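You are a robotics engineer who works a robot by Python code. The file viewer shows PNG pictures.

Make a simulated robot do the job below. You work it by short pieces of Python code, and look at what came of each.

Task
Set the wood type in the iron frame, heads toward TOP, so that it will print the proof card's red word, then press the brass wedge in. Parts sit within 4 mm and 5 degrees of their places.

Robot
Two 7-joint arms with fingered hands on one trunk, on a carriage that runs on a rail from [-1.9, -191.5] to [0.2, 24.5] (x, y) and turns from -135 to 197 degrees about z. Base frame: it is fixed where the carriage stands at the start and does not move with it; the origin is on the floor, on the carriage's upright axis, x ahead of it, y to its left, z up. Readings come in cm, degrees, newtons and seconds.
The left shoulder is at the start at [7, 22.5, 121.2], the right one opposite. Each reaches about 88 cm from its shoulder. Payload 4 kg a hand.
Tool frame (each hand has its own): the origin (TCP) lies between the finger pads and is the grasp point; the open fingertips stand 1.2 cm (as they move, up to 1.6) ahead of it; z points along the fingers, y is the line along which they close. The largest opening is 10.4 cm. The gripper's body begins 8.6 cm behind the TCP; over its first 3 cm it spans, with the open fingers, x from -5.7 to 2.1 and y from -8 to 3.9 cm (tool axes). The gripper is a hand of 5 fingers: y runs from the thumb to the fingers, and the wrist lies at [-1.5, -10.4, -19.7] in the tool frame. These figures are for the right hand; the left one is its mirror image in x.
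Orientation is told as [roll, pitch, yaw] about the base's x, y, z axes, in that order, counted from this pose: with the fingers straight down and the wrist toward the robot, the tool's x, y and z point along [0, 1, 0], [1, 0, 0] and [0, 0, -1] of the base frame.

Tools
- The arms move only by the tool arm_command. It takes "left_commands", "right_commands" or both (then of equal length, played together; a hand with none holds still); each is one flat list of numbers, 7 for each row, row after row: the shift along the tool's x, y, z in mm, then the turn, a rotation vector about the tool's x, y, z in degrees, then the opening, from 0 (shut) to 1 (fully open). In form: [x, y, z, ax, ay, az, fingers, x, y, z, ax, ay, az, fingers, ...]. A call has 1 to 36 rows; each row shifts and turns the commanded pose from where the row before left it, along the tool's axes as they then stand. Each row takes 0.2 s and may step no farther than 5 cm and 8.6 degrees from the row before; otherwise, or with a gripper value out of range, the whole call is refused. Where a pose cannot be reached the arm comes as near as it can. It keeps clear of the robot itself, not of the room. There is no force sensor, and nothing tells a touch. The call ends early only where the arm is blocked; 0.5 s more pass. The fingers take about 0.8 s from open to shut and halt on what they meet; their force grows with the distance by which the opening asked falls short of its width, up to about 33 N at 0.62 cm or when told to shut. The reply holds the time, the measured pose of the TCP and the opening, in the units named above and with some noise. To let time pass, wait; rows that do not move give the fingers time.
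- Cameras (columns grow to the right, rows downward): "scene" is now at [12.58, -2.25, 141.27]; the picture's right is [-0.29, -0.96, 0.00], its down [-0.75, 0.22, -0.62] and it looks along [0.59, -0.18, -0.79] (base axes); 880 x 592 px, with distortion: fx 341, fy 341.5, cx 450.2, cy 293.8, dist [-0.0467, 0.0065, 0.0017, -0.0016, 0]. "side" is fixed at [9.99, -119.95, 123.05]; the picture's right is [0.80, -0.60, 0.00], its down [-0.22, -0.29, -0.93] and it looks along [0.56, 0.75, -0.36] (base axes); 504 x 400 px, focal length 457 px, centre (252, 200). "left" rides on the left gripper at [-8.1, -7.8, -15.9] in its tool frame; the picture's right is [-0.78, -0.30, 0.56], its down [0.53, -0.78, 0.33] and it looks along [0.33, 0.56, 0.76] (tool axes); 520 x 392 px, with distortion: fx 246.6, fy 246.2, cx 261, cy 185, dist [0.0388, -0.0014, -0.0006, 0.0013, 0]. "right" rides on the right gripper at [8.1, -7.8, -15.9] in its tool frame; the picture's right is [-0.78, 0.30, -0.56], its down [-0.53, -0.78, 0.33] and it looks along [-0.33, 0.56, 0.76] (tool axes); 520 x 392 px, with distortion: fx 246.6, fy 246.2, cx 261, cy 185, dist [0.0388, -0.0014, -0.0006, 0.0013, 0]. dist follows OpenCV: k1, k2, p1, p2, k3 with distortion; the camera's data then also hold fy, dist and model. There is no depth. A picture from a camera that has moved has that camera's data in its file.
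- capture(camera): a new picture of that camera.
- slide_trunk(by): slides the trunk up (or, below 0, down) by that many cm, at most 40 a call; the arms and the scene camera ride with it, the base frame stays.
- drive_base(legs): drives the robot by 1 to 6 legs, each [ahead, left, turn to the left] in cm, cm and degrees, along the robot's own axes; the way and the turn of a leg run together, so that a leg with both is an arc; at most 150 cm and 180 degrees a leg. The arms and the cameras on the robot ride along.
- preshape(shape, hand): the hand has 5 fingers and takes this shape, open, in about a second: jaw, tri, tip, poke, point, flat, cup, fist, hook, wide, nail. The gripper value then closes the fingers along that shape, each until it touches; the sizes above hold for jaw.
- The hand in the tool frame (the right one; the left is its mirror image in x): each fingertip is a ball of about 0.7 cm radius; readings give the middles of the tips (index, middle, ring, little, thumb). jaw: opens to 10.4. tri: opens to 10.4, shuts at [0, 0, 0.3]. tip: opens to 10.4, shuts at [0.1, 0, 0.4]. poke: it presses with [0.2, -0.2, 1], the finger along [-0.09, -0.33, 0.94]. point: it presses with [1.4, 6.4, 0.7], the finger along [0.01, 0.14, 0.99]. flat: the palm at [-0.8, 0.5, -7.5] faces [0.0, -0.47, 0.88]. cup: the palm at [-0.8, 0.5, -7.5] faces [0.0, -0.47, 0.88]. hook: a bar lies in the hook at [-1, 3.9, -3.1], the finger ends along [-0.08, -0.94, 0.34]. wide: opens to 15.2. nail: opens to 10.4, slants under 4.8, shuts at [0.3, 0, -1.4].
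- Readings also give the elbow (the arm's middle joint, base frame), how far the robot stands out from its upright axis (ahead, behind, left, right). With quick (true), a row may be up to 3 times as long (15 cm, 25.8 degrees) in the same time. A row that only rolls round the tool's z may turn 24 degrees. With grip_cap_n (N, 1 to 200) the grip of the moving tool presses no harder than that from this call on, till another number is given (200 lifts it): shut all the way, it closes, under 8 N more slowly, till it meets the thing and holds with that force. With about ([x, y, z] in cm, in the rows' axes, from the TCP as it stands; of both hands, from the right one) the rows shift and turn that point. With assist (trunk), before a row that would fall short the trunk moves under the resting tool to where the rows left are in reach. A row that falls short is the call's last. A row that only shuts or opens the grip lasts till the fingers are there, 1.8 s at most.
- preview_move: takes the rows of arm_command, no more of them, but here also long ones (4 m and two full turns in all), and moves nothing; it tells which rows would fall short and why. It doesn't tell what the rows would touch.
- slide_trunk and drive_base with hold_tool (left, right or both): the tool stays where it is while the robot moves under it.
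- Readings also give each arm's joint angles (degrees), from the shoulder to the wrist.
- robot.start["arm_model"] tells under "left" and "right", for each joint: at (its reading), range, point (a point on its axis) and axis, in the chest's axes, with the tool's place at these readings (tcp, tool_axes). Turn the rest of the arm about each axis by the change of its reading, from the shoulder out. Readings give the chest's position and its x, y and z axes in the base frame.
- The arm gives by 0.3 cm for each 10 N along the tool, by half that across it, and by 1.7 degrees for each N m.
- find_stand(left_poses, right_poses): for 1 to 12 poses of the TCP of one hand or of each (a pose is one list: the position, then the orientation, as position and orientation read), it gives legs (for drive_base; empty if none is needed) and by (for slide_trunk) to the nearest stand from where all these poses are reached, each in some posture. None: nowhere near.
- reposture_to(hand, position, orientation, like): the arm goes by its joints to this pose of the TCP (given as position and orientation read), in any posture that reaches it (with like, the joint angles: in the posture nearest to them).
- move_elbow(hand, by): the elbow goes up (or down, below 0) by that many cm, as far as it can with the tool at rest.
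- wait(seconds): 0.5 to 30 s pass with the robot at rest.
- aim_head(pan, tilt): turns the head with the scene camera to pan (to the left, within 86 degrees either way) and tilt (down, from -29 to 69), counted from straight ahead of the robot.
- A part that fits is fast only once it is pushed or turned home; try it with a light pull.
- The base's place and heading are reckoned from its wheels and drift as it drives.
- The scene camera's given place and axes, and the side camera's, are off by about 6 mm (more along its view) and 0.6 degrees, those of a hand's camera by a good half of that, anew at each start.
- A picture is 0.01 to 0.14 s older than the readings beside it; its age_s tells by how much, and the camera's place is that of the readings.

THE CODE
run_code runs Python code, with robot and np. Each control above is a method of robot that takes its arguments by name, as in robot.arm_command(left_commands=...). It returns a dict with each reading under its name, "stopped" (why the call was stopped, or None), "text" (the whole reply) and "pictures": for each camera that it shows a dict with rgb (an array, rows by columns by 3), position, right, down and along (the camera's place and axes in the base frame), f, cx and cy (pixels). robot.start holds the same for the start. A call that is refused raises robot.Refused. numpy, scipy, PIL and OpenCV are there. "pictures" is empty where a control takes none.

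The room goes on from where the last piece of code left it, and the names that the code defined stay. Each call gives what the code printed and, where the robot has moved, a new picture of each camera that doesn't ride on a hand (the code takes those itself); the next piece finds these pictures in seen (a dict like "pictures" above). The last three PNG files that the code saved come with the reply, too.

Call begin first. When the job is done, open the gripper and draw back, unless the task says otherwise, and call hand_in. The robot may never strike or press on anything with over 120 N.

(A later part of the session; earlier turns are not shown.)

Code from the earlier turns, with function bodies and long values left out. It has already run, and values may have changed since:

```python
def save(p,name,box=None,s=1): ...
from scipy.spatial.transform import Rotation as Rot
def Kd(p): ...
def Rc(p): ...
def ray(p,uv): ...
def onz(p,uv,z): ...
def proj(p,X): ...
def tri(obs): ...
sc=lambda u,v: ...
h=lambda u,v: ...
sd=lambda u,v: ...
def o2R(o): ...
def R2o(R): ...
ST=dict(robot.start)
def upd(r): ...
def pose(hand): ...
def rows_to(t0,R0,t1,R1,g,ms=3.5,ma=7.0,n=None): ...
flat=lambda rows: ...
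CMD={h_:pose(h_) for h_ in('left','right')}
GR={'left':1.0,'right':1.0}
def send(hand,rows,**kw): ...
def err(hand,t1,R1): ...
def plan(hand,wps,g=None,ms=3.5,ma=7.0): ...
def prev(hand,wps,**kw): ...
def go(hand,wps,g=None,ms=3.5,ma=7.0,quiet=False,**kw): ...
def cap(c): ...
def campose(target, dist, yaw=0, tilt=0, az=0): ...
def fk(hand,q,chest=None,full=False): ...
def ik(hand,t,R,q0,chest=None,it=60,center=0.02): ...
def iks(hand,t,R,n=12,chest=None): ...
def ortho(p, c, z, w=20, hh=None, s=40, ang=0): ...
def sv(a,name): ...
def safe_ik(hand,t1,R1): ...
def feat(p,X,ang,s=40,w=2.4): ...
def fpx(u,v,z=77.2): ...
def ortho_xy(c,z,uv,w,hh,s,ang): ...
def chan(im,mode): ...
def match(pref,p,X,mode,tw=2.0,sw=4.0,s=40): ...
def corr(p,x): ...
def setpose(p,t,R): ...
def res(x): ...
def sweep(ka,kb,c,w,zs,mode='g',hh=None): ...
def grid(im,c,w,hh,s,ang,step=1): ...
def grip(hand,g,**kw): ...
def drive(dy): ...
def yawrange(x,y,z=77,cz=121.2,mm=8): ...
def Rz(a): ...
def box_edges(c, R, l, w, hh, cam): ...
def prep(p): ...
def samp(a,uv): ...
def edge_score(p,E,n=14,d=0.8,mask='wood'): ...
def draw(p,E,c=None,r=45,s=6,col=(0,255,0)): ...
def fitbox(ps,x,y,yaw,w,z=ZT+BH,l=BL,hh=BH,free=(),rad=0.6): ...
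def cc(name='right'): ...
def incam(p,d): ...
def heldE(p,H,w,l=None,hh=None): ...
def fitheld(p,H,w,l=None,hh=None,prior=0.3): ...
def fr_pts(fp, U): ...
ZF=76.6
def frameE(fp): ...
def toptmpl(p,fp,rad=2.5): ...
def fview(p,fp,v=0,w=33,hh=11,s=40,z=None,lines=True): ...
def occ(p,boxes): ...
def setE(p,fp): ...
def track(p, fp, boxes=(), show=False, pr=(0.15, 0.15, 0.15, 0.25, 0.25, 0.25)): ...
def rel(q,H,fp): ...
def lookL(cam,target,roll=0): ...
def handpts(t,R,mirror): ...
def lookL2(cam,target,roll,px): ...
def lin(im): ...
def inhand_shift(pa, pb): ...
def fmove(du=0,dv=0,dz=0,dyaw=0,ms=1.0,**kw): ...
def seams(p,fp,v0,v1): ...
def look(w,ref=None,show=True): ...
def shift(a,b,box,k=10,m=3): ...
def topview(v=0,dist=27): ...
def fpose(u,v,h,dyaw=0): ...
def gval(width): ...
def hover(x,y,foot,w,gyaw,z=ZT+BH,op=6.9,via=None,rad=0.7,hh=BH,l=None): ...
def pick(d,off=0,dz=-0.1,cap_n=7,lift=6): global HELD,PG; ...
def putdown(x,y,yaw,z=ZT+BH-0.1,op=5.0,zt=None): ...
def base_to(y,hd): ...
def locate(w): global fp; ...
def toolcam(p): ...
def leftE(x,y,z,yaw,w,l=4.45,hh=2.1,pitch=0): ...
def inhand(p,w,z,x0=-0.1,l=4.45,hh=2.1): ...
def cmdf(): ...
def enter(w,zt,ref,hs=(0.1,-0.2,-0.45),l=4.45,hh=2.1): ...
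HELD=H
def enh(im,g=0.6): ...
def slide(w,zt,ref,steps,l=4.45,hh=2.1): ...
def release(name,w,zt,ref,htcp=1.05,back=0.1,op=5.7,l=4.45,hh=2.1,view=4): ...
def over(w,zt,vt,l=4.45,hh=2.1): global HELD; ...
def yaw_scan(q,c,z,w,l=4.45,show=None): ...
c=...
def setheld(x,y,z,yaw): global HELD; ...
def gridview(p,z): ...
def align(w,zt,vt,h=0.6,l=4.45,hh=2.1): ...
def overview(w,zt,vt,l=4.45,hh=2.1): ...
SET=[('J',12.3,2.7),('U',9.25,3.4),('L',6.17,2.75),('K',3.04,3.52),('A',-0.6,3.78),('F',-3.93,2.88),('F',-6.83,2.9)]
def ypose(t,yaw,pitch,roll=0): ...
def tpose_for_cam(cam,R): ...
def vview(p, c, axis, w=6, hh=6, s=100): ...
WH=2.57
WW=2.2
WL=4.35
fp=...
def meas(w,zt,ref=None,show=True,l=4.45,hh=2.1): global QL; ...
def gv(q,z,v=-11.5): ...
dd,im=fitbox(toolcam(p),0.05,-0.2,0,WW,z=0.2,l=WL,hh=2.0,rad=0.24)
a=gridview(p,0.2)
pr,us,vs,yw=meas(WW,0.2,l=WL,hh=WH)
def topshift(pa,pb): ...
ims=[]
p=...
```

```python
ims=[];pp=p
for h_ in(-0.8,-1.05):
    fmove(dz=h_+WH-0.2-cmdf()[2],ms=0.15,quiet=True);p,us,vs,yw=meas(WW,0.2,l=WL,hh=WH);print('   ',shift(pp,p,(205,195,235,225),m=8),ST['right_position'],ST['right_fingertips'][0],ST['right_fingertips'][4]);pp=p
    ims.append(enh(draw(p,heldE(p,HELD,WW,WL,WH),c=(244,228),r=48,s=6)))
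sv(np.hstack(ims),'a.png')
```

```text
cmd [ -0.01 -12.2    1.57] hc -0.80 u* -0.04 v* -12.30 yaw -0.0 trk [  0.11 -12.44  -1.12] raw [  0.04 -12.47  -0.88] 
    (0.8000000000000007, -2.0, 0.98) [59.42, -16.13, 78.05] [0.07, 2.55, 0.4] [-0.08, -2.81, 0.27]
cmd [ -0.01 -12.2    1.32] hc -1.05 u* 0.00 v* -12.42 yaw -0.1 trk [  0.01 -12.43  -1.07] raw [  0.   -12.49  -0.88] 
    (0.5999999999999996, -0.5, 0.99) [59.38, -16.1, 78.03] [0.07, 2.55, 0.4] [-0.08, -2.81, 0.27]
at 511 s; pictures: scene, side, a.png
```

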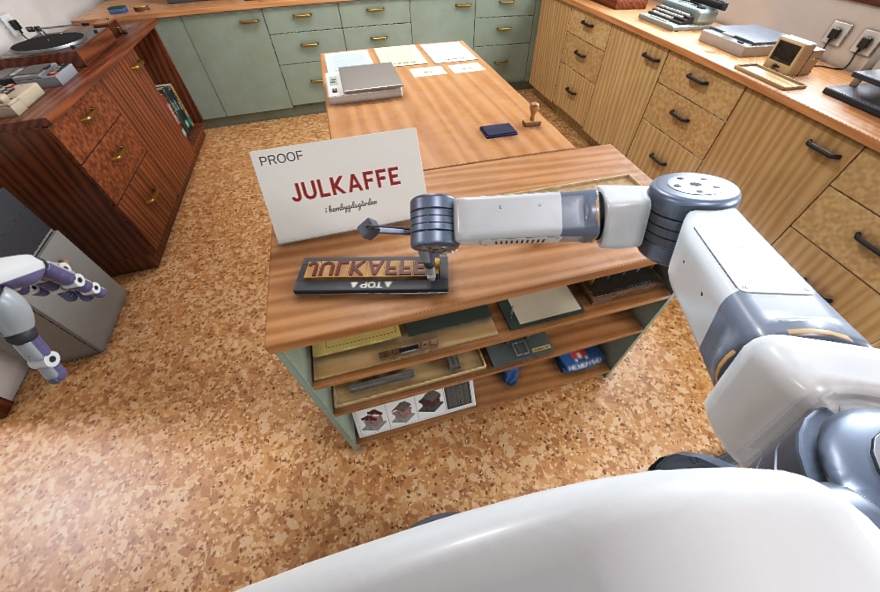

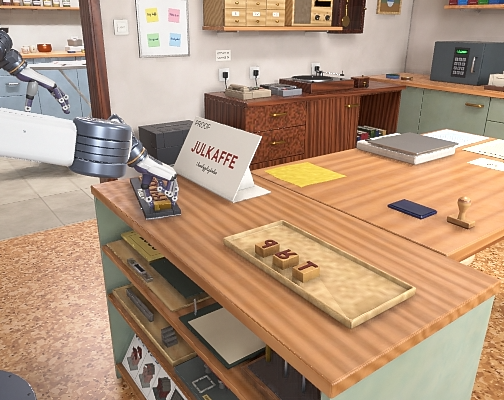

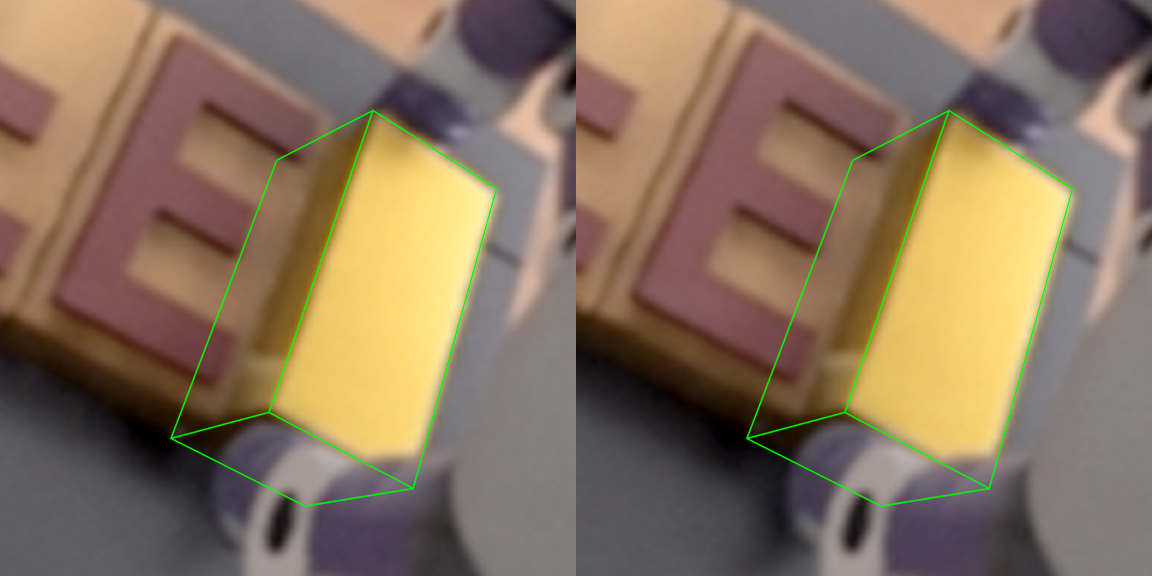

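```python
grip('right',gval(5.8));pa=cc()
fmove(dz=2.5,ms=0.8,quiet=True);pb=cc();fmove(dz=4,ms=2,quiet=True)
def wedgeviews():
    out=[]
    for t1,R1 in(fpose(1.0,-13,5.0),campose(fr_pts(fp,[-5,-22,0]),25,-45),(fr_pts(fp,[-5.5,-18,5.5]),Rz(10)@o2R([0,-20,0]))):
        t,R=CMD['right'];go('right',[((t+t1)/2+[0,0,2.5],Rot.from_matrix([R,R1]).mean().as_matrix()),(t1,R1)],quiet=True);out.append(cc())
    return out
SET.append(('W',-12.5,2.4))
WV0=wedgeviews();Q0=[track(x,fp) for x in WV0]
c=fr_pts(fp,[0,-12.5,0])
dd,im=fitbox(Q0,c[0],c[1],fp[3],WW,z=78.1,l=WL,hh=0.5,free=('z',),rad=0.24);print(dd,Rz(fp[3]).T@(np.array([dd['x'],dd['y'],dd['z']])-fp[:3]))
sv(np.hstack([enh(draw(x,[],c=(244,228),r=48,s=5)) for x in(pa,pb)]),'a.png')
sv(np.vstack([np.hstack([enh(draw(x,[],c=proj(x,c+[0,0,1])[0],r=48,s=4.5)) for x in Q0])]),'b.png');sv(np.hstack(im),'c.png')
```

```text
Traceback (most recent call last):
  File "code87", line 10, in <module>
    WV0=wedgeviews();Q0=[track(x,fp) for x in WV0]
                         ~~~~~^^^^^^
  File "code23", line 47, in track
    s=least_squares(res,x,loss='soft_l1');x=s.x;q=corr(p,x)
  File "code23", line 44, in res
    qq=corr(p,x);r=[np.sum((proj(qq,X)-U)*N,1)/0.5]
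                            ~~~~^^^^^^
  File "code2", line 15, in proj
    return cv2.projectPoints(Y,np.zeros(3),np.zeros(3),K,d)[0].reshape(-1,2)
           ^^^^^^^^^^^^^^^^^^^^^^^^^^^^^^^^^^^^^^^^^^^^^^^^^^^^^^^^^^^
AttributeError: 'NoneType' object has no attribute 'reshape'
at 520 s; pictures: scene, side
```

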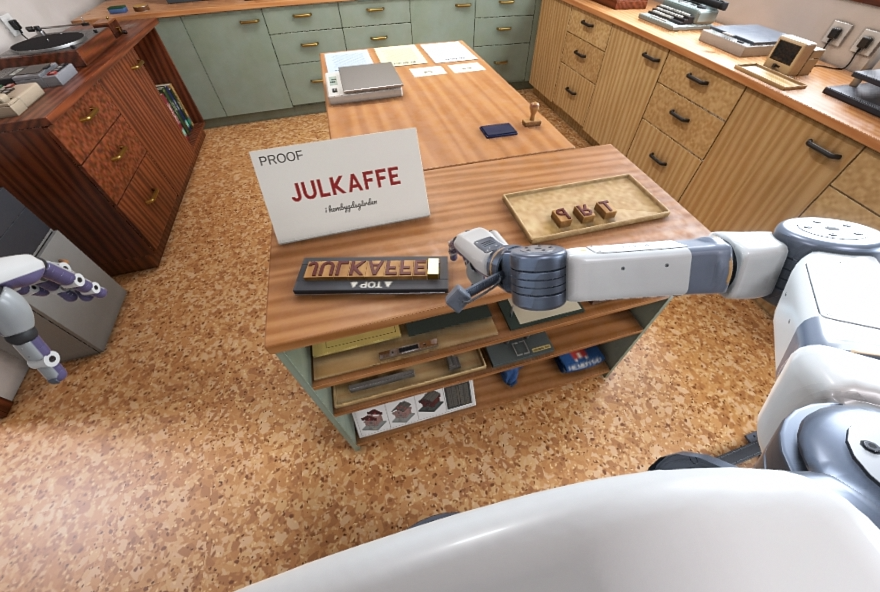

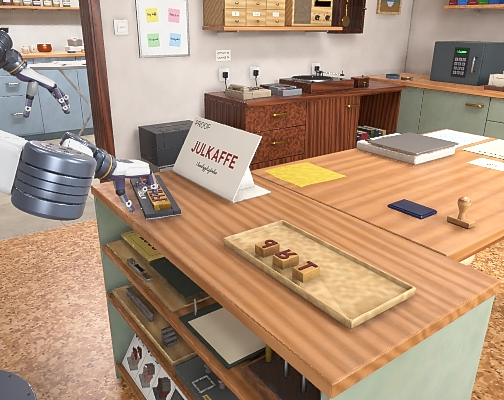

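```python
c=fr_pts(fp,[0,-12.5,0])
def tr(x):
    try: return track(x,fp)
    except Exception as e: return x
Q0=[tr(x) for x in WV0]
sv(np.hstack([enh(draw(x,[],c=(244,228),r=48,s=5)) for x in(pa,pb)]),'a.png')
sv(np.vstack([np.hstack([enh(draw(x,[],c=proj(x,c+[0,0,1])[0],r=48,s=4.5)) for x in Q0])]),'b.png')
uax=Rz(fp[3])@np.array([1.,0,0])
print(Rz(fp[3]).T@(WV0[2]['position']-fp[:3]))
sv(vview(WV0[2],fr_pts(fp,[-2.2,-11,1]),uax,w=10,hh=5,s=100),'c.png')
```

```text
[-20.75 -16.52  17.59]
at 520 s; pictures: a.png, b.png, c.png
```

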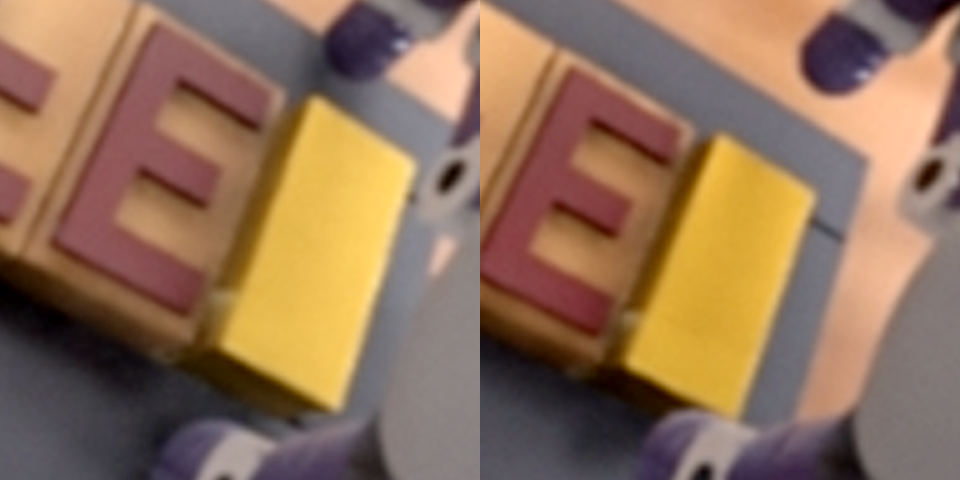

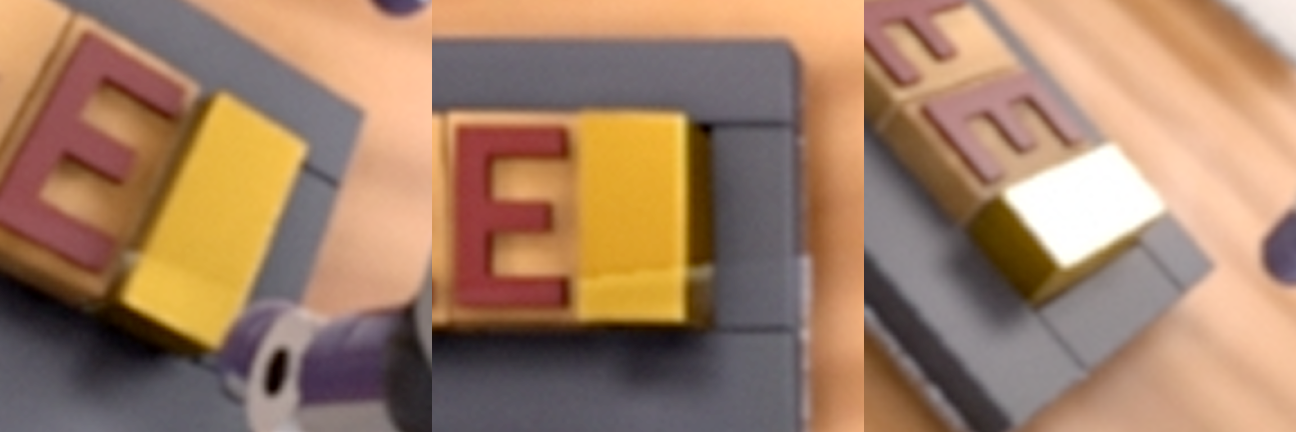

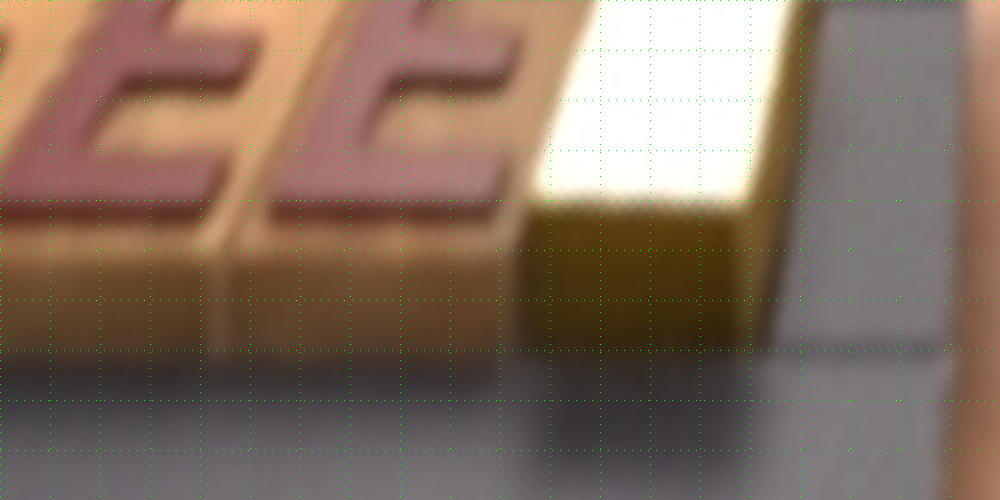

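```python
go('right',[fpose(-2,-15,10)],quiet=True)
r=upd(robot.preshape(shape='poke',hand='right'));GR['right']=1.0;print(ST['right_fingertips'],ST['right_opening'])
# poke point in tool: x .2, y -.2, z 1
go('right',[fpose(0.15,-12.65,4.0)],ms=1.5,quiet=True);p=cc();print(ST['right_fingertips'],ST['right_position'])
t,R=pose('right');print('tips in frame',(t+np.array(ST['right_fingertips'])@R.T-fp[:3])@Rz(fp[3]))
sv(enh(draw(p,[],c=(244,238),r=70,s=5)),'a.png')
```

```text
[[0.18, 0.64, 0.6], [-0.99, -0.36, -4.51], [-2.53, -0.74, -4.93], [-3.76, -0.93, -5.68], [1.09, 0.18, -3.83]] 0.01
[[0.31, 0.09, 0.26], [-0.86, -0.39, -4.72], [-2.49, -0.69, -5.5], [-3.76, -0.84, -6.08], [0.58, -0.31, -4.1]] [59.16, -16.49, 80.46]
tips in frame [[  0.06 -12.39   3.6 ]
 [ -0.41 -13.56   8.58]
 [ -0.7  -15.19   9.36]
 [ -0.85 -16.46   9.94]
 [ -0.33 -12.12   7.96]]
at 525 s; pictures: scene, side, a.png
```

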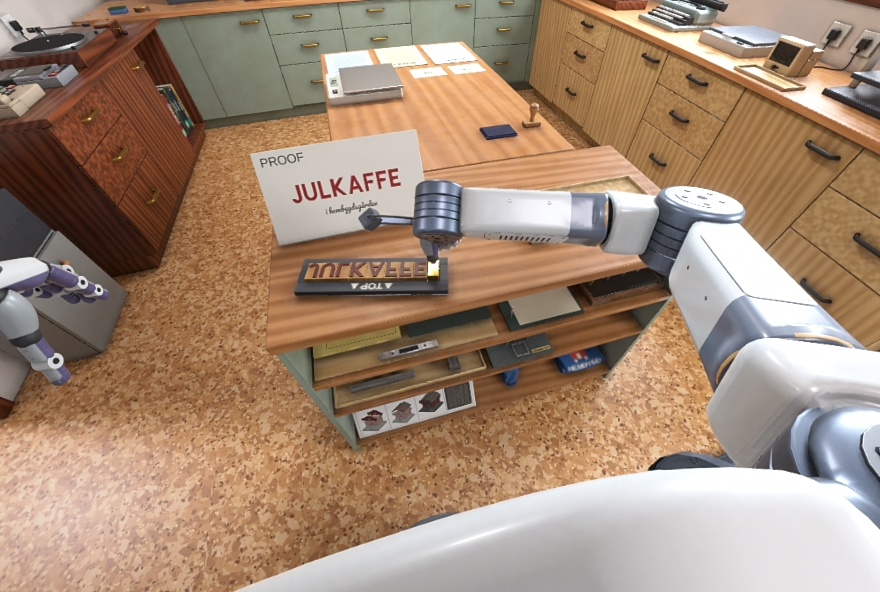

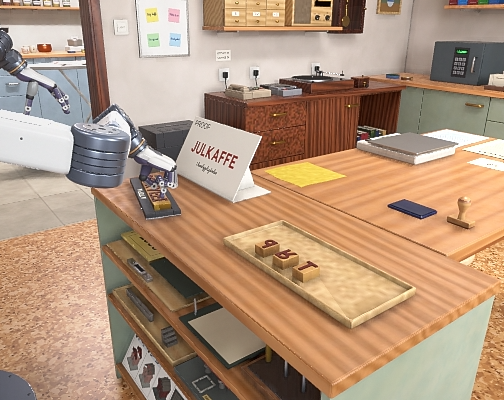

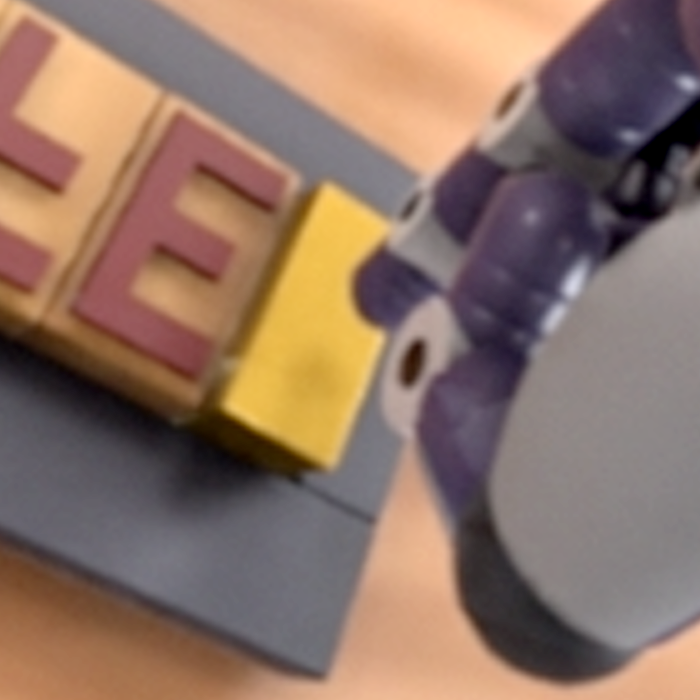

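```python
def raw_move(hand,t1,R1,ms=0.3):
    rows,t,R=plan(hand,[(t1,R1)],None,ms,7);r=send(hand,rows);CMD[hand]=(t,R);return r
ims=[]
for h_ in(2.7,2.3,2.0,1.7,1.4):
    r=raw_move('right',*fpose(0.1,-12.72,h_),ms=0.25);p=cc()
    t,R=pose('right');tip=(t+R@np.array(ST['right_fingertips'][0])-fp[:3])@Rz(fp[3])
    print(h_,'err',*err('right',*CMD['right']),'tip',ST['right_fingertips'][0],tip,r.get('stopped'))
    ims.append(enh(draw(p,[],c=(240,232),r=45,s=4.5)))
    if r.get('stopped'): break
sv(np.hstack([ims[0],ims[len(ims)//2],ims[-1]]),'a.png')
```

```text
2.7 err [-0.01 -0.17 -0.02] [ 0.1  -0.03 -0.  ] tip [0.33, 0.05, 0.26] [  0.18 -12.56   2.42] None
2.3 err [ 0.02 -0.12  0.61] [-0.11 -0.38 -0.1 ] tip [0.18, -0.1, 0.3] [  0.05 -12.65   2.61] None
2.0 err [ 0.02 -0.1   0.94] [ 0.15 -0.56 -0.3 ] tip [0.22, 0.03, 0.34] [  0.18 -12.59   2.6 ] None
1.7 err [ 0.12 -0.13  1.13] [ 0.09 -0.76 -0.2 ] tip [0.2, -0.14, 0.38] [  0.11 -12.61   2.45] None
1.4 err [ 0.09 -0.13  1.41] [ 0.23 -1.   -0.2 ] tip [0.2, -0.14, 0.38] [  0.09 -12.62   2.43] None
at 530 s; pictures: scene, side, a.png
```

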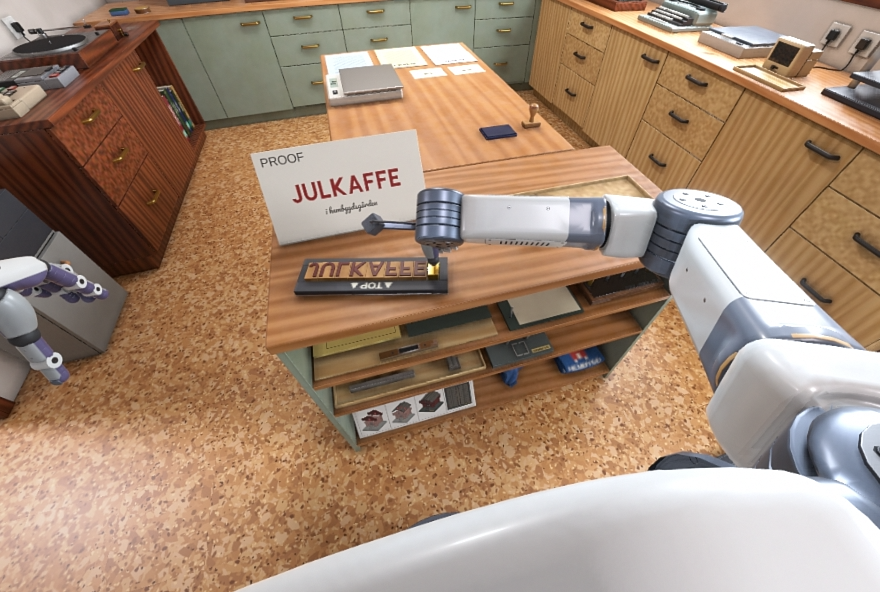

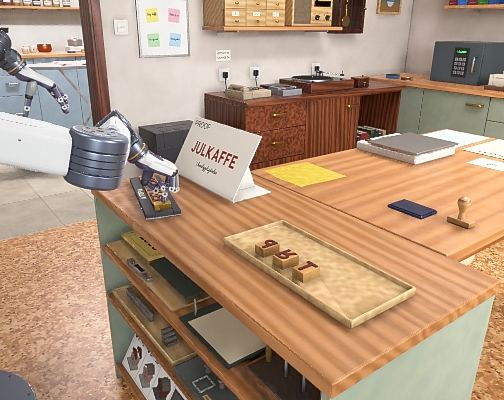

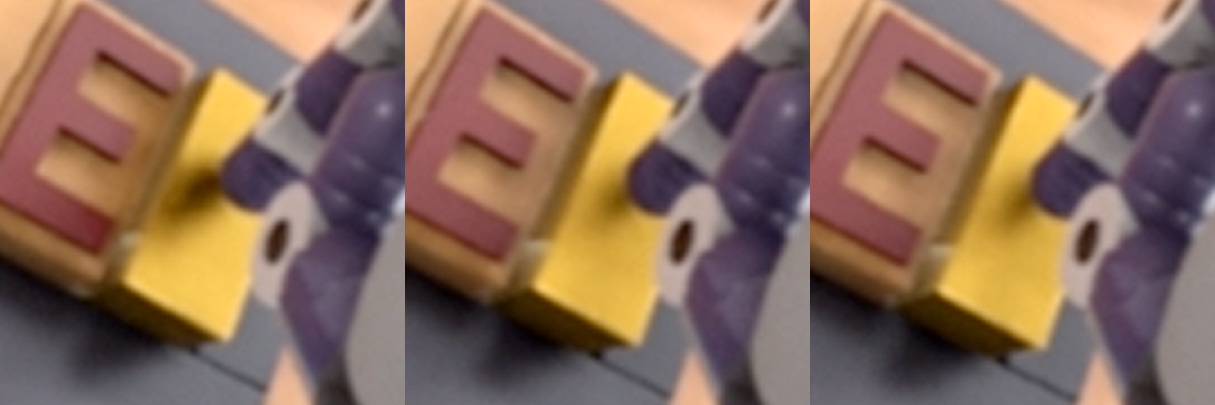

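```python
r=raw_move('right',*fpose(0.1,-12.72,3.2),ms=0.4)
go('right',[fpose(0,-13,9)],ms=2)
r=upd(robot.preshape(shape='tip',hand='right'));GR['right']=1.0;grip('right',gval(6.2))
WV1=wedgeviews()
sv(np.vstack([vview(x[2],fr_pts(fp,[-2.2,-11,1]),uax,w=10,hh=4,s=100) for x in(WV0,WV1)]),'c.png')
sv(np.vstack([np.hstack([enh(draw(x,[],c=proj(x,c+[0,0,1])[0],r=48,s=4.5)) for x in W_]) for W_ in(WV0,WV1)]),'b.png')
```

```text
right at [58.93, -16.99, 85.53] [0.1, 0.2, -15.9] err [-0.17 -0.2  -0.07] [0.15 0.16 0.1 ] open 0.01 q [78.5, 35.1, -82.8, 105.1, 44.3, -89.1, 84.0]
at 541 s; pictures: scene, side, c.png, b.png
```

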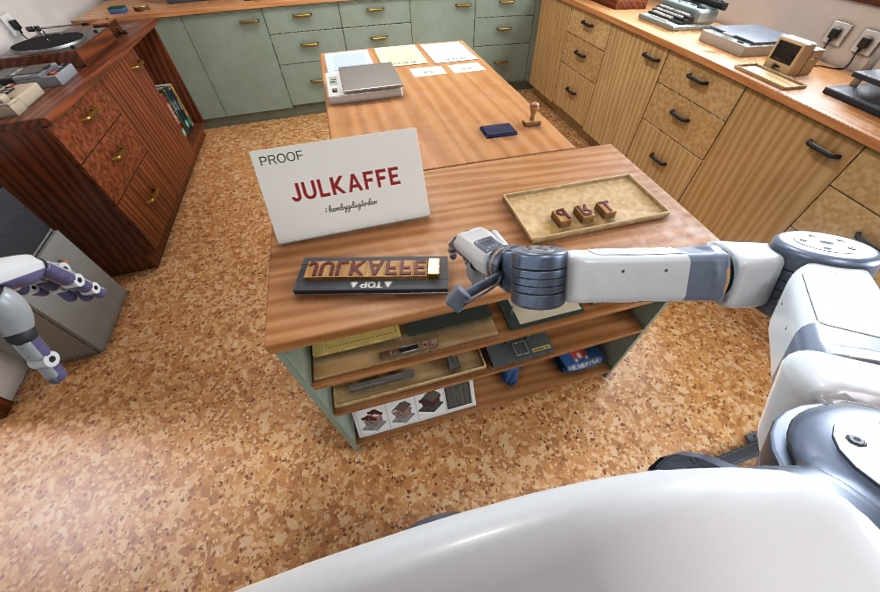

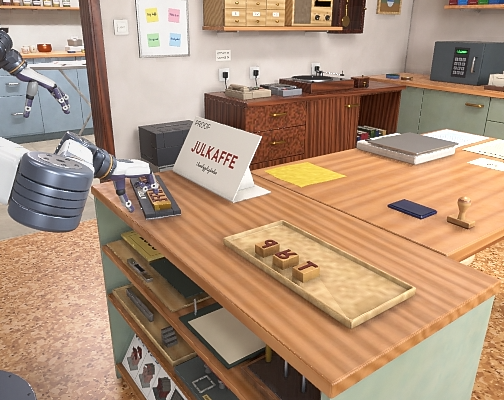

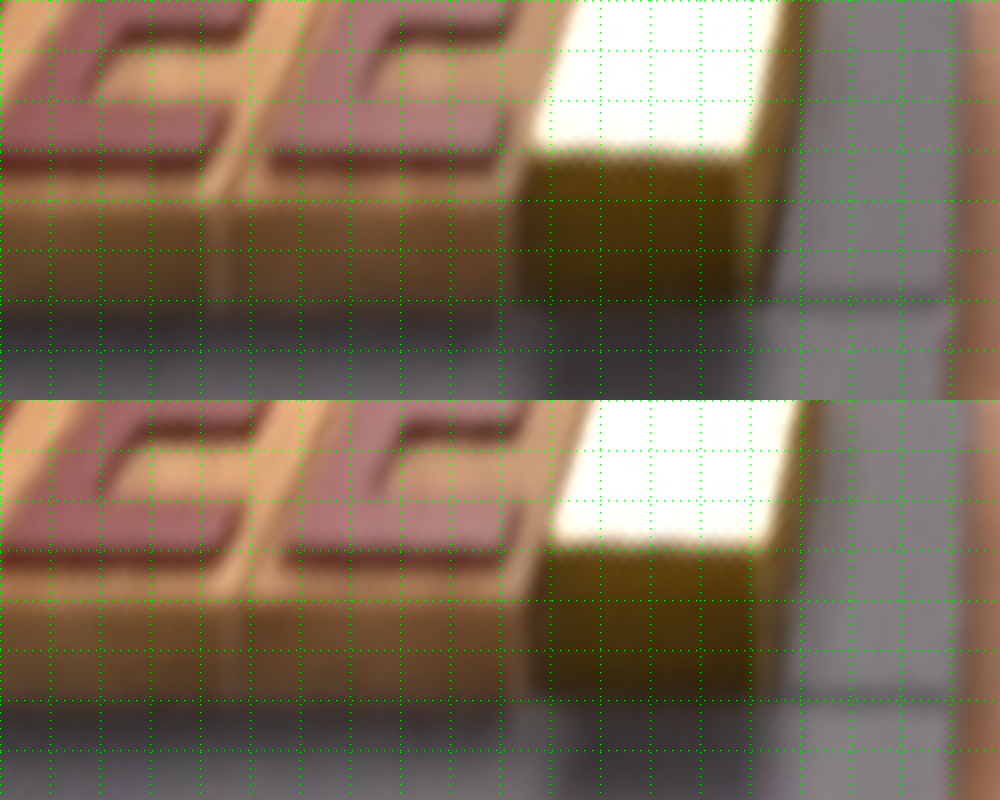

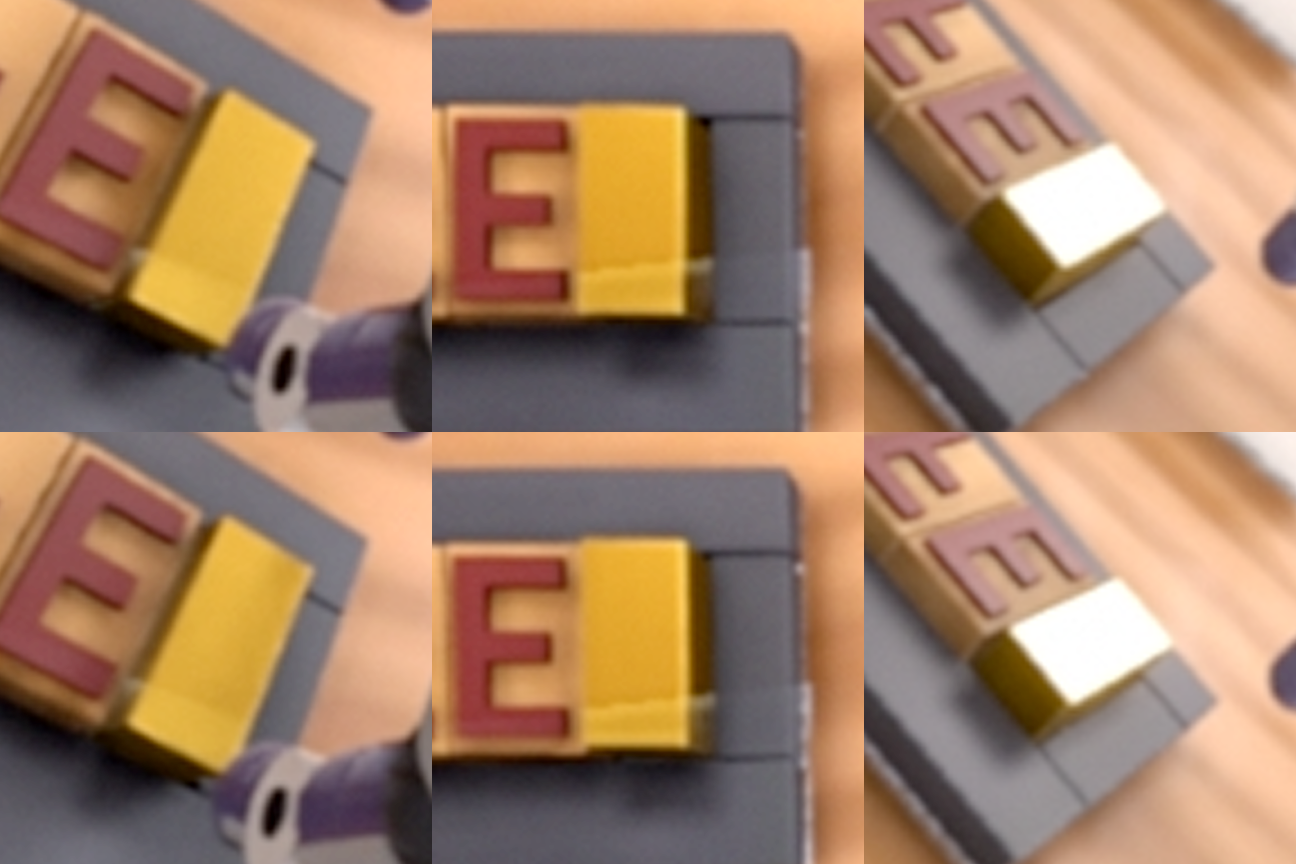

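```python
go('right',[fpose(-2,-15,9)],quiet=True)
go('right',[fpose(0,-12.5,4)],ms=2,quiet=True)
go('right',[fpose(0,-12.5,1.55)],ms=0.6,quiet=True);p0=cc()
grip('right',0.0,grip_cap_n=4);pa=cc();print(ST['right_opening'],ST['right_fingertips'][0],ST['right_fingertips'][4],ST['right_position'])
ims=[enh(draw(pa,[],c=(244,228),r=48,s=4.5))]
for h_ in(1.85,2.15):
    raw_move('right',*fpose(0,-12.5,h_),ms=0.15);p=cc();print(h_,err('right',*CMD['right']),ST['right_opening'],ST['right_fingertips'][0],ST['right_fingertips'][4],shift(pa,p,(205,195,235,225),m=10))
    ims.append(enh(draw(p,[],c=(244,228),r=48,s=4.5)))
sv(np.hstack(ims),'a.png')
```

```text
3.85 [-0.04, 2.57, 0.41] [0.01, -2.92, 0.32] [59.15, -16.32, 77.92]
1.85 (array([-0.01,  0.03, -0.25]), array([ 0.16, -0.15,  0.2 ])) 3.87 [-0.04, 2.57, 0.41] [0.01, -2.92, 0.32] (0.5999999999999996, 0.8000000000000007, 0.99)
2.15 (array([ 0.02, -0.  , -0.17]), array([ 0.14, -0.25,  0.2 ])) 3.87 [-0.04, 2.57, 0.41] [0.01, -2.92, 0.32] (-2.4000000000000004, 2.1999999999999993, 0.98)
at 548 s; pictures: scene, side, a.png
```

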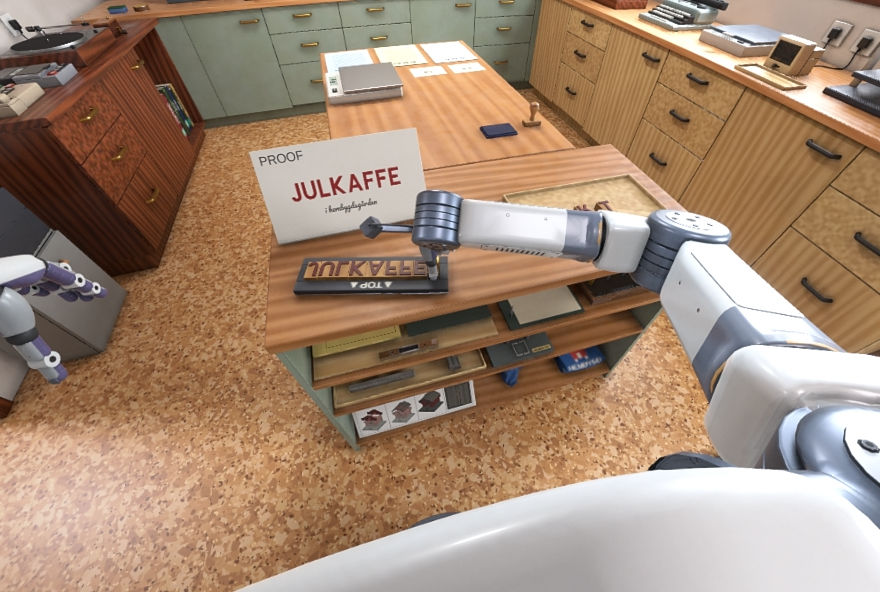

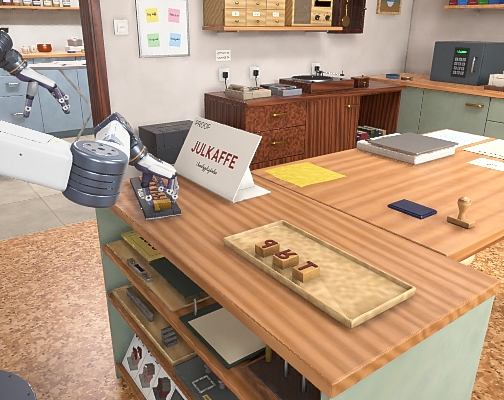

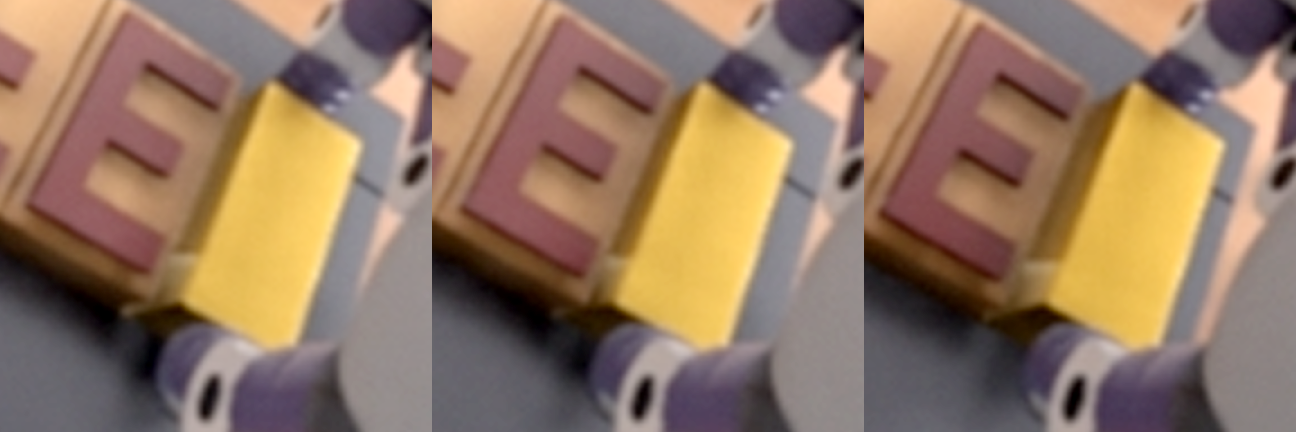

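```python
def pulltest(h0,hs,label):
    pa=cc();out=[]
    for h_ in hs:
        raw_move('right',*fpose(0,-12.5,h_),ms=0.15);p=cc()
        e=shift(pa,p,(205,195,235,225),m=10);w_=shift(pa,p,(258,196,280,214),m=6)
        print(label,h_,'E shift',np.array(e),'wedge shift',np.array(w_),'z %.2f'%(ST['right_position'][2]-ZF),'camz %.2f'%(p['position'][2]-ZF-15.75),'open',ST['right_opening']);out.append(p)
    return out
o1=pulltest(2.15,(2.0,1.85,1.7,1.55,1.4),'down')
o2=pulltest(1.4,(1.55,1.7,1.85,2.0,2.15),'up')
o3=pulltest(2.15,(1.8,1.5),'down')
sv(np.hstack([enh(draw(x,[],c=(244,228),r=48,s=4.5)) for x in(o1[-1],o2[-1],o3[-1])]),'a.png')
```

```text
down 2.0 E shift [ 0.3 -0.3  1. ] wedge shift [0. 0. 1.] z 1.93 camz 1.99 open 3.87
down 1.85 E shift [ 0.7  -0.4   0.99] wedge shift [-0.1  -0.1   0.99] z 1.88 camz 1.90 open 3.87
down 1.7 E shift [ 2.8  -0.3   0.98] wedge shift [ 0.1  -0.1   0.98] z 1.64 camz 1.65 open 3.87
down 1.55 E shift [ 4.   -1.4   0.98] wedge shift [ 0.2  -0.1   0.97] z 1.51 camz 1.47 open 3.85
down 1.4 E shift [ 3.9  -1.7   0.98] wedge shift [ 0.4  -0.3   0.96] z 1.46 camz 1.42 open 3.85
up 1.55 E shift [-1.6  -0.1   0.99] wedge shift [-0.2  0.2  1. ] z 1.47 camz 1.54 open 3.85
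up 1.7 E shift [-2.3  -0.5   0.99] wedge shift [-0.4  0.3  1. ] z 1.51 camz 1.58 open 3.85
up 1.85 E shift [-2.6   1.    0.99] wedge shift [-0.6   0.4   0.99] z 1.70 camz 1.75 open 3.85
up 2.0 E shift [-3.1   1.9   0.99] wedge shift [-0.7   0.4   0.97] z 1.90 camz 1.91 open 3.85
up 2.15 E shift [-5.2   1.4   0.98] wedge shift [-0.7   0.4   0.97] z 2.05 camz 2.14 open 3.85
down 1.8 E shift [ 3.   -1.4   0.99] wedge shift [-0.1  -0.1   0.98] z 1.69 camz 1.73 open 3.61
down 1.5 E shift [ 3.8  -1.4   0.98] wedge shift [ 0.   -0.1   0.97] z 1.60 camz 1.65 open 3.61
at 556 s; pictures: scene, side, a.png
```

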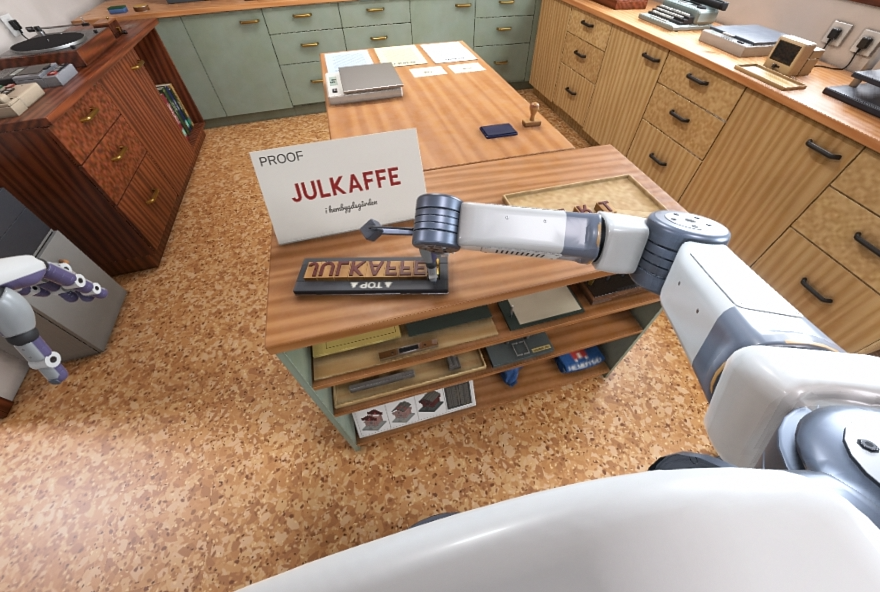

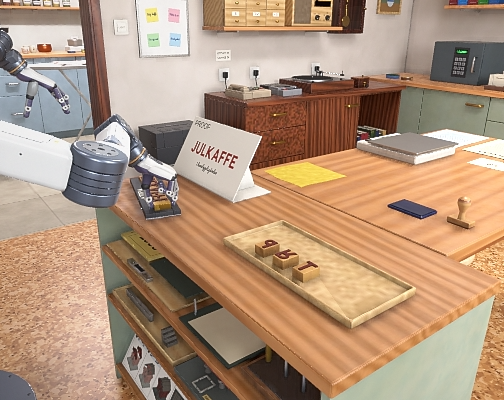

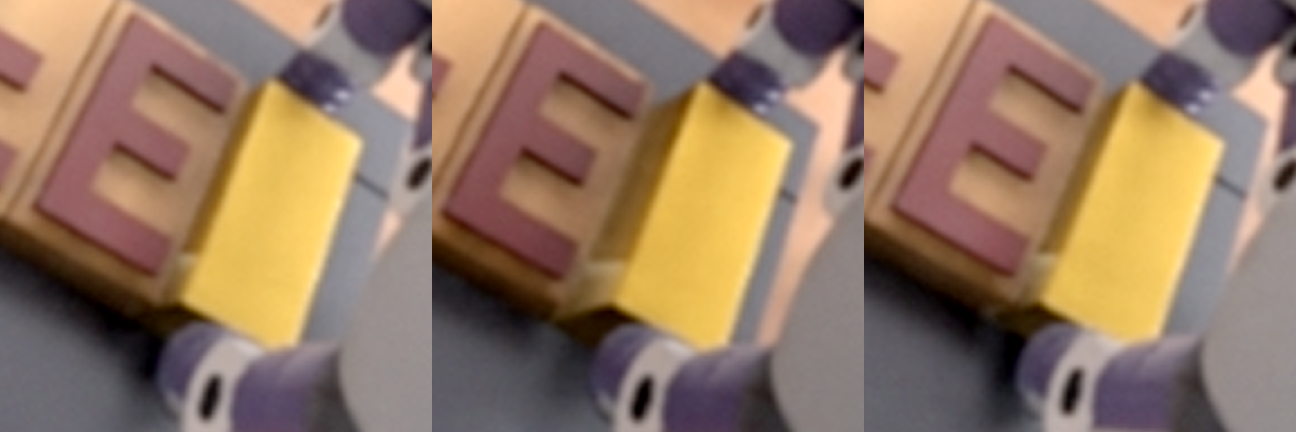

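```python
grip('right',gval(5.8))
go('right',[fpose(0,-12.5,4)],ms=0.8,quiet=True);go('right',[fpose(0,-13,9)],ms=2,quiet=True)
def press(hs,u=0.1,v=-12.62,hold=1.5):
    upd(robot.preshape(shape='poke',hand='right'));GR['right']=1.0;upd(robot.wait(seconds=1))
    go('right',[fpose(u,v,4.0)],ms=1.5,quiet=True);ims=[]
    for h_ in hs:
        r=raw_move('right',*fpose(u,v,h_),ms=0.25);p=cc()
        t,R=pose('right');tip=(t+R@np.array(ST['right_fingertips'][0])-fp[:3])@Rz(fp[3]);e=err('right',*CMD['right'])
        print(h_,'err',*e,'tip',ST['right_fingertips'][0],tip,'chest',ST['chest position'],r.get('stopped'))
        ims.append(enh(draw(p,[],c=(240,232),r=45,s=4.5)))
        if r.get('stopped') or e[0][2]>1.75: break
    if r.get('stopped'): CMD['right']=pose('right')
    upd(robot.wait(seconds=hold))
    raw_move('right',*fpose(u,v,3.3),ms=0.4);go('right',[fpose(0,-13,9)],ms=2,quiet=True)
    sv(np.hstack([ims[0],ims[len(ims)//2],ims[-1]]),'press.png')
press((3.0,2.6,2.1,1.6,1.25,1.0))
upd(robot.preshape(shape='tip',hand='right'));GR['right']=1.0;grip('right',gval(6.0))
go('right',[fpose(0,-12.5,4)],ms=2,quiet=True)
go('right',[fpose(0,-12.5,1.5)],ms=0.6,quiet=True);raw_move('right',*fpose(0,-12.5,1.7),ms=0.2)
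grip('right',0.0,grip_cap_n=3);print(ST['right_opening'],ST['right_position'][2]-ZF)
o=pulltest(1.7,(1.8,1.9,2.0,2.1),'up')
sv(np.hstack([enh(draw(x,[],c=(244,228),r=48,s=4.5)) for x in(o[0],o[2],o[-1])]),'a.png')
```

```text
3.0 err [ 0.1  -0.02 -0.13] [ 0.1  -0.03  0.2 ] tip [0.21, 0.0, 0.3] [  0.2  -12.4    2.57] chest [-0.03, -3.77, 109.23] None
2.6 err [ 0.08 -0.01  0.17] [ 0.07 -0.12  0.2 ] tip [0.21, 0.0, 0.3] [  0.18 -12.4    2.47] chest [-0.06, -3.76, 109.23] None
2.1 err [ 0.16 -0.18  0.59] [-0.04 -0.51 -0.1 ] tip [0.29, -0.23, 0.2] [  0.07 -12.46   2.49] chest [-0.16, -3.93, 109.29] None
1.6 err [ 0.11 -0.12  1.08] [ 0.11 -1.07 -0.1 ] tip [0.19, -0.04, 0.24] [  0.2  -12.51   2.44] chest [-0.24, -3.97, 109.16] None
1.25 err [ 0.25 -0.13  1.51] [ 0.15 -1.29 -0.09] tip [0.36, -0.19, 0.18] [  0.19 -12.31   2.58] chest [-0.29, -3.97, 109.16] None
1.0 err [ 0.16 -0.12  1.71] [ 0.34 -1.35 -0.19] tip [0.17, -0.11, 0.29] [  0.18 -12.52   2.42] chest [-0.33, -3.78, 109.31] None
3.96 1.5700000000000074
up 1.8 E shift [-1.8   0.1   0.99] wedge shift [-0.3   0.2   0.94] z 1.77 camz 1.65 open 3.83
up 1.9 E shift [-2.   -0.4   0.98] wedge shift [-0.2   0.2   0.95] z 1.86 camz 1.86 open 3.85
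up 2.0 E shift [-1.9  -0.4   0.95] wedge shift [-0.4   0.2   0.93] z 1.86 camz 1.86 open 3.85
up 2.1 E shift [-3.3  -1.1   0.98] wedge shift [-0.2   0.    0.87] z 1.97 camz 1.99 open 3.85
at 582 s; pictures: scene, side, press.png, a.png
```

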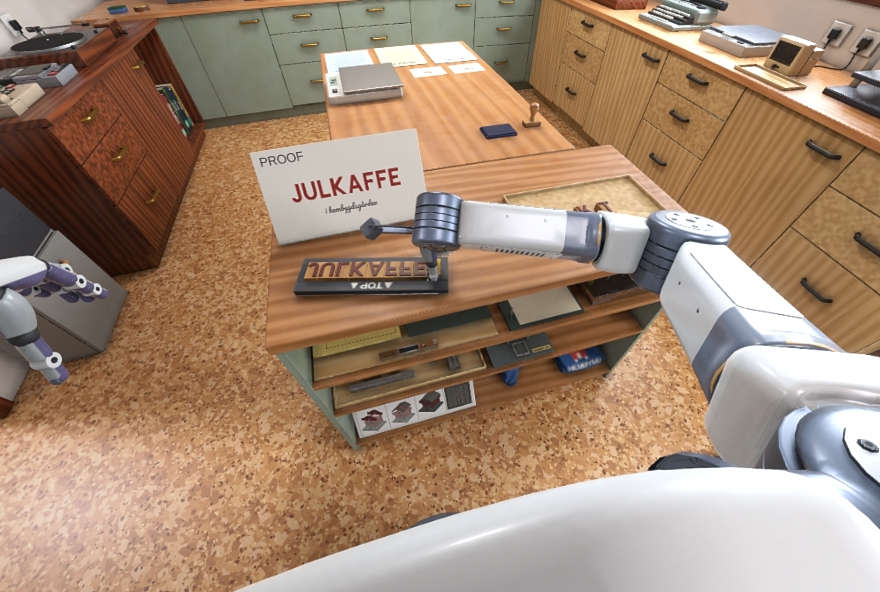

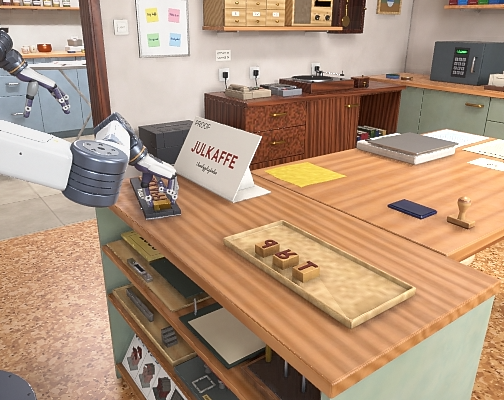

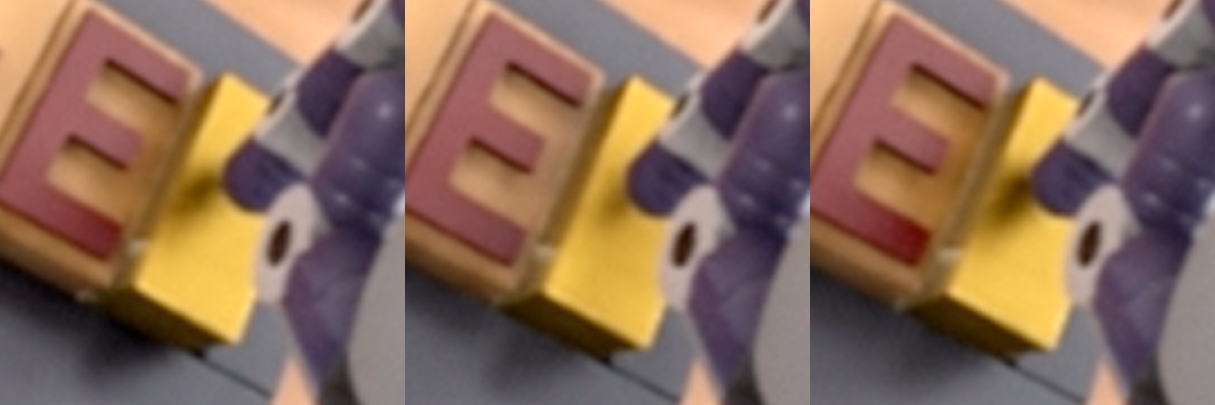

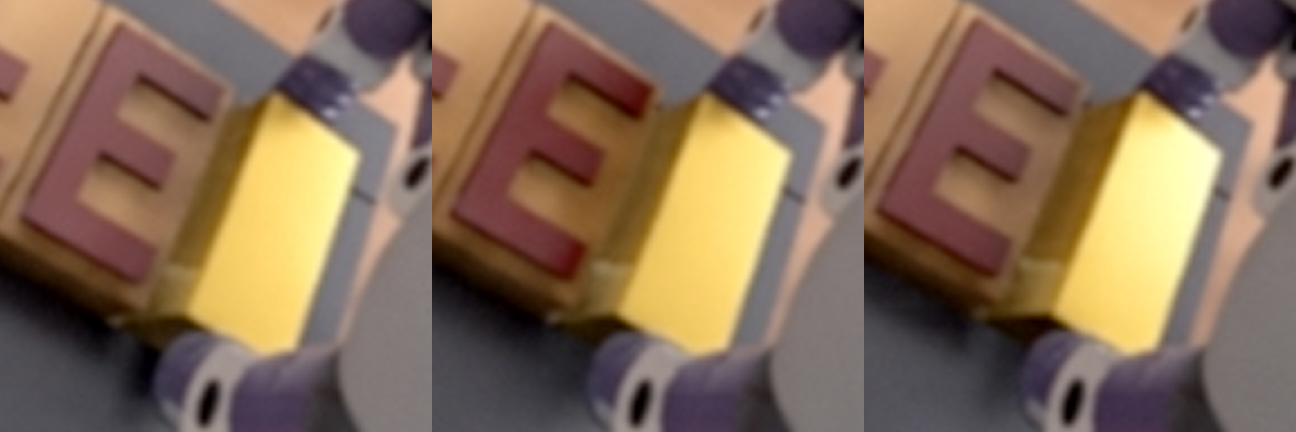

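```python
raw_move('right',*fpose(0,-12.5,1.55),ms=0.15)
grip('right',gval(5.8))
go('right',[fpose(0,-12.5,4)],ms=0.8,quiet=True);go('right',[fpose(0,-13,9)],ms=2,quiet=True)
press((3.0,2.6,2.1,1.7,1.35),u=0.0,v=-12.62,hold=2)
upd(robot.preshape(shape='tip',hand='right'));GR['right']=1.0;grip('right',gval(6.0))
WV2=wedgeviews()
sv(np.hstack([enh(draw(x,[],c=proj(x,c+[0,0,1])[0],r=48,s=4.5)) for x in WV2]),'b.png')
low=[WV2[2]]
for v_ in(-8,2):
    go('right',[(fr_pts(fp,[-6.5,v_,7]),Rz(0)@o2R([0,-20,0]))],quiet=True);low.append(cc())
sv(np.vstack([vview(x,fr_pts(fp,[-2.2,v_,1]),uax,w=14,hh=4,s=90) for x,v_ in zip(low,(-9,-1,8))]),'c.png')
```

```text
3.0 err [-0.06 -0.06 -0.28] [-0.19  0.05  0.1 ] tip [0.21, 0.17, 0.33] [  0.12 -12.48   2.39] chest [-0.03, -3.83, 109.25] None
2.6 err [ 0.02 -0.02  0.27] [-0.06 -0.19 -0.  ] tip [0.17, 0.0, 0.28] [  0.02 -12.46   2.59] chest [-0.1, -3.92, 109.23] None
2.1 err [ 0.28 -0.06  0.6 ] [-0.   -0.73 -0.1 ] tip [0.32, -0.06, 0.14] [  0.22 -12.28   2.56] chest [-0.14, -3.92, 109.23] None
1.7 err [ 0.27 -0.01  1.11] [-0.03 -0.82 -0.1 ] tip [0.25, -0.19, 0.2] [  0.07 -12.3    2.61] chest [-0.32, -3.95, 109.28] None
1.35 err [0.24 0.   1.46] [ 0.08 -1.17  0.  ] tip [0.25, -0.19, 0.2] [  0.04 -12.3    2.61] chest [-0.25, -3.8, 109.4] None
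at 611 s; pictures: scene, side, press.png, b.png, c.png
```

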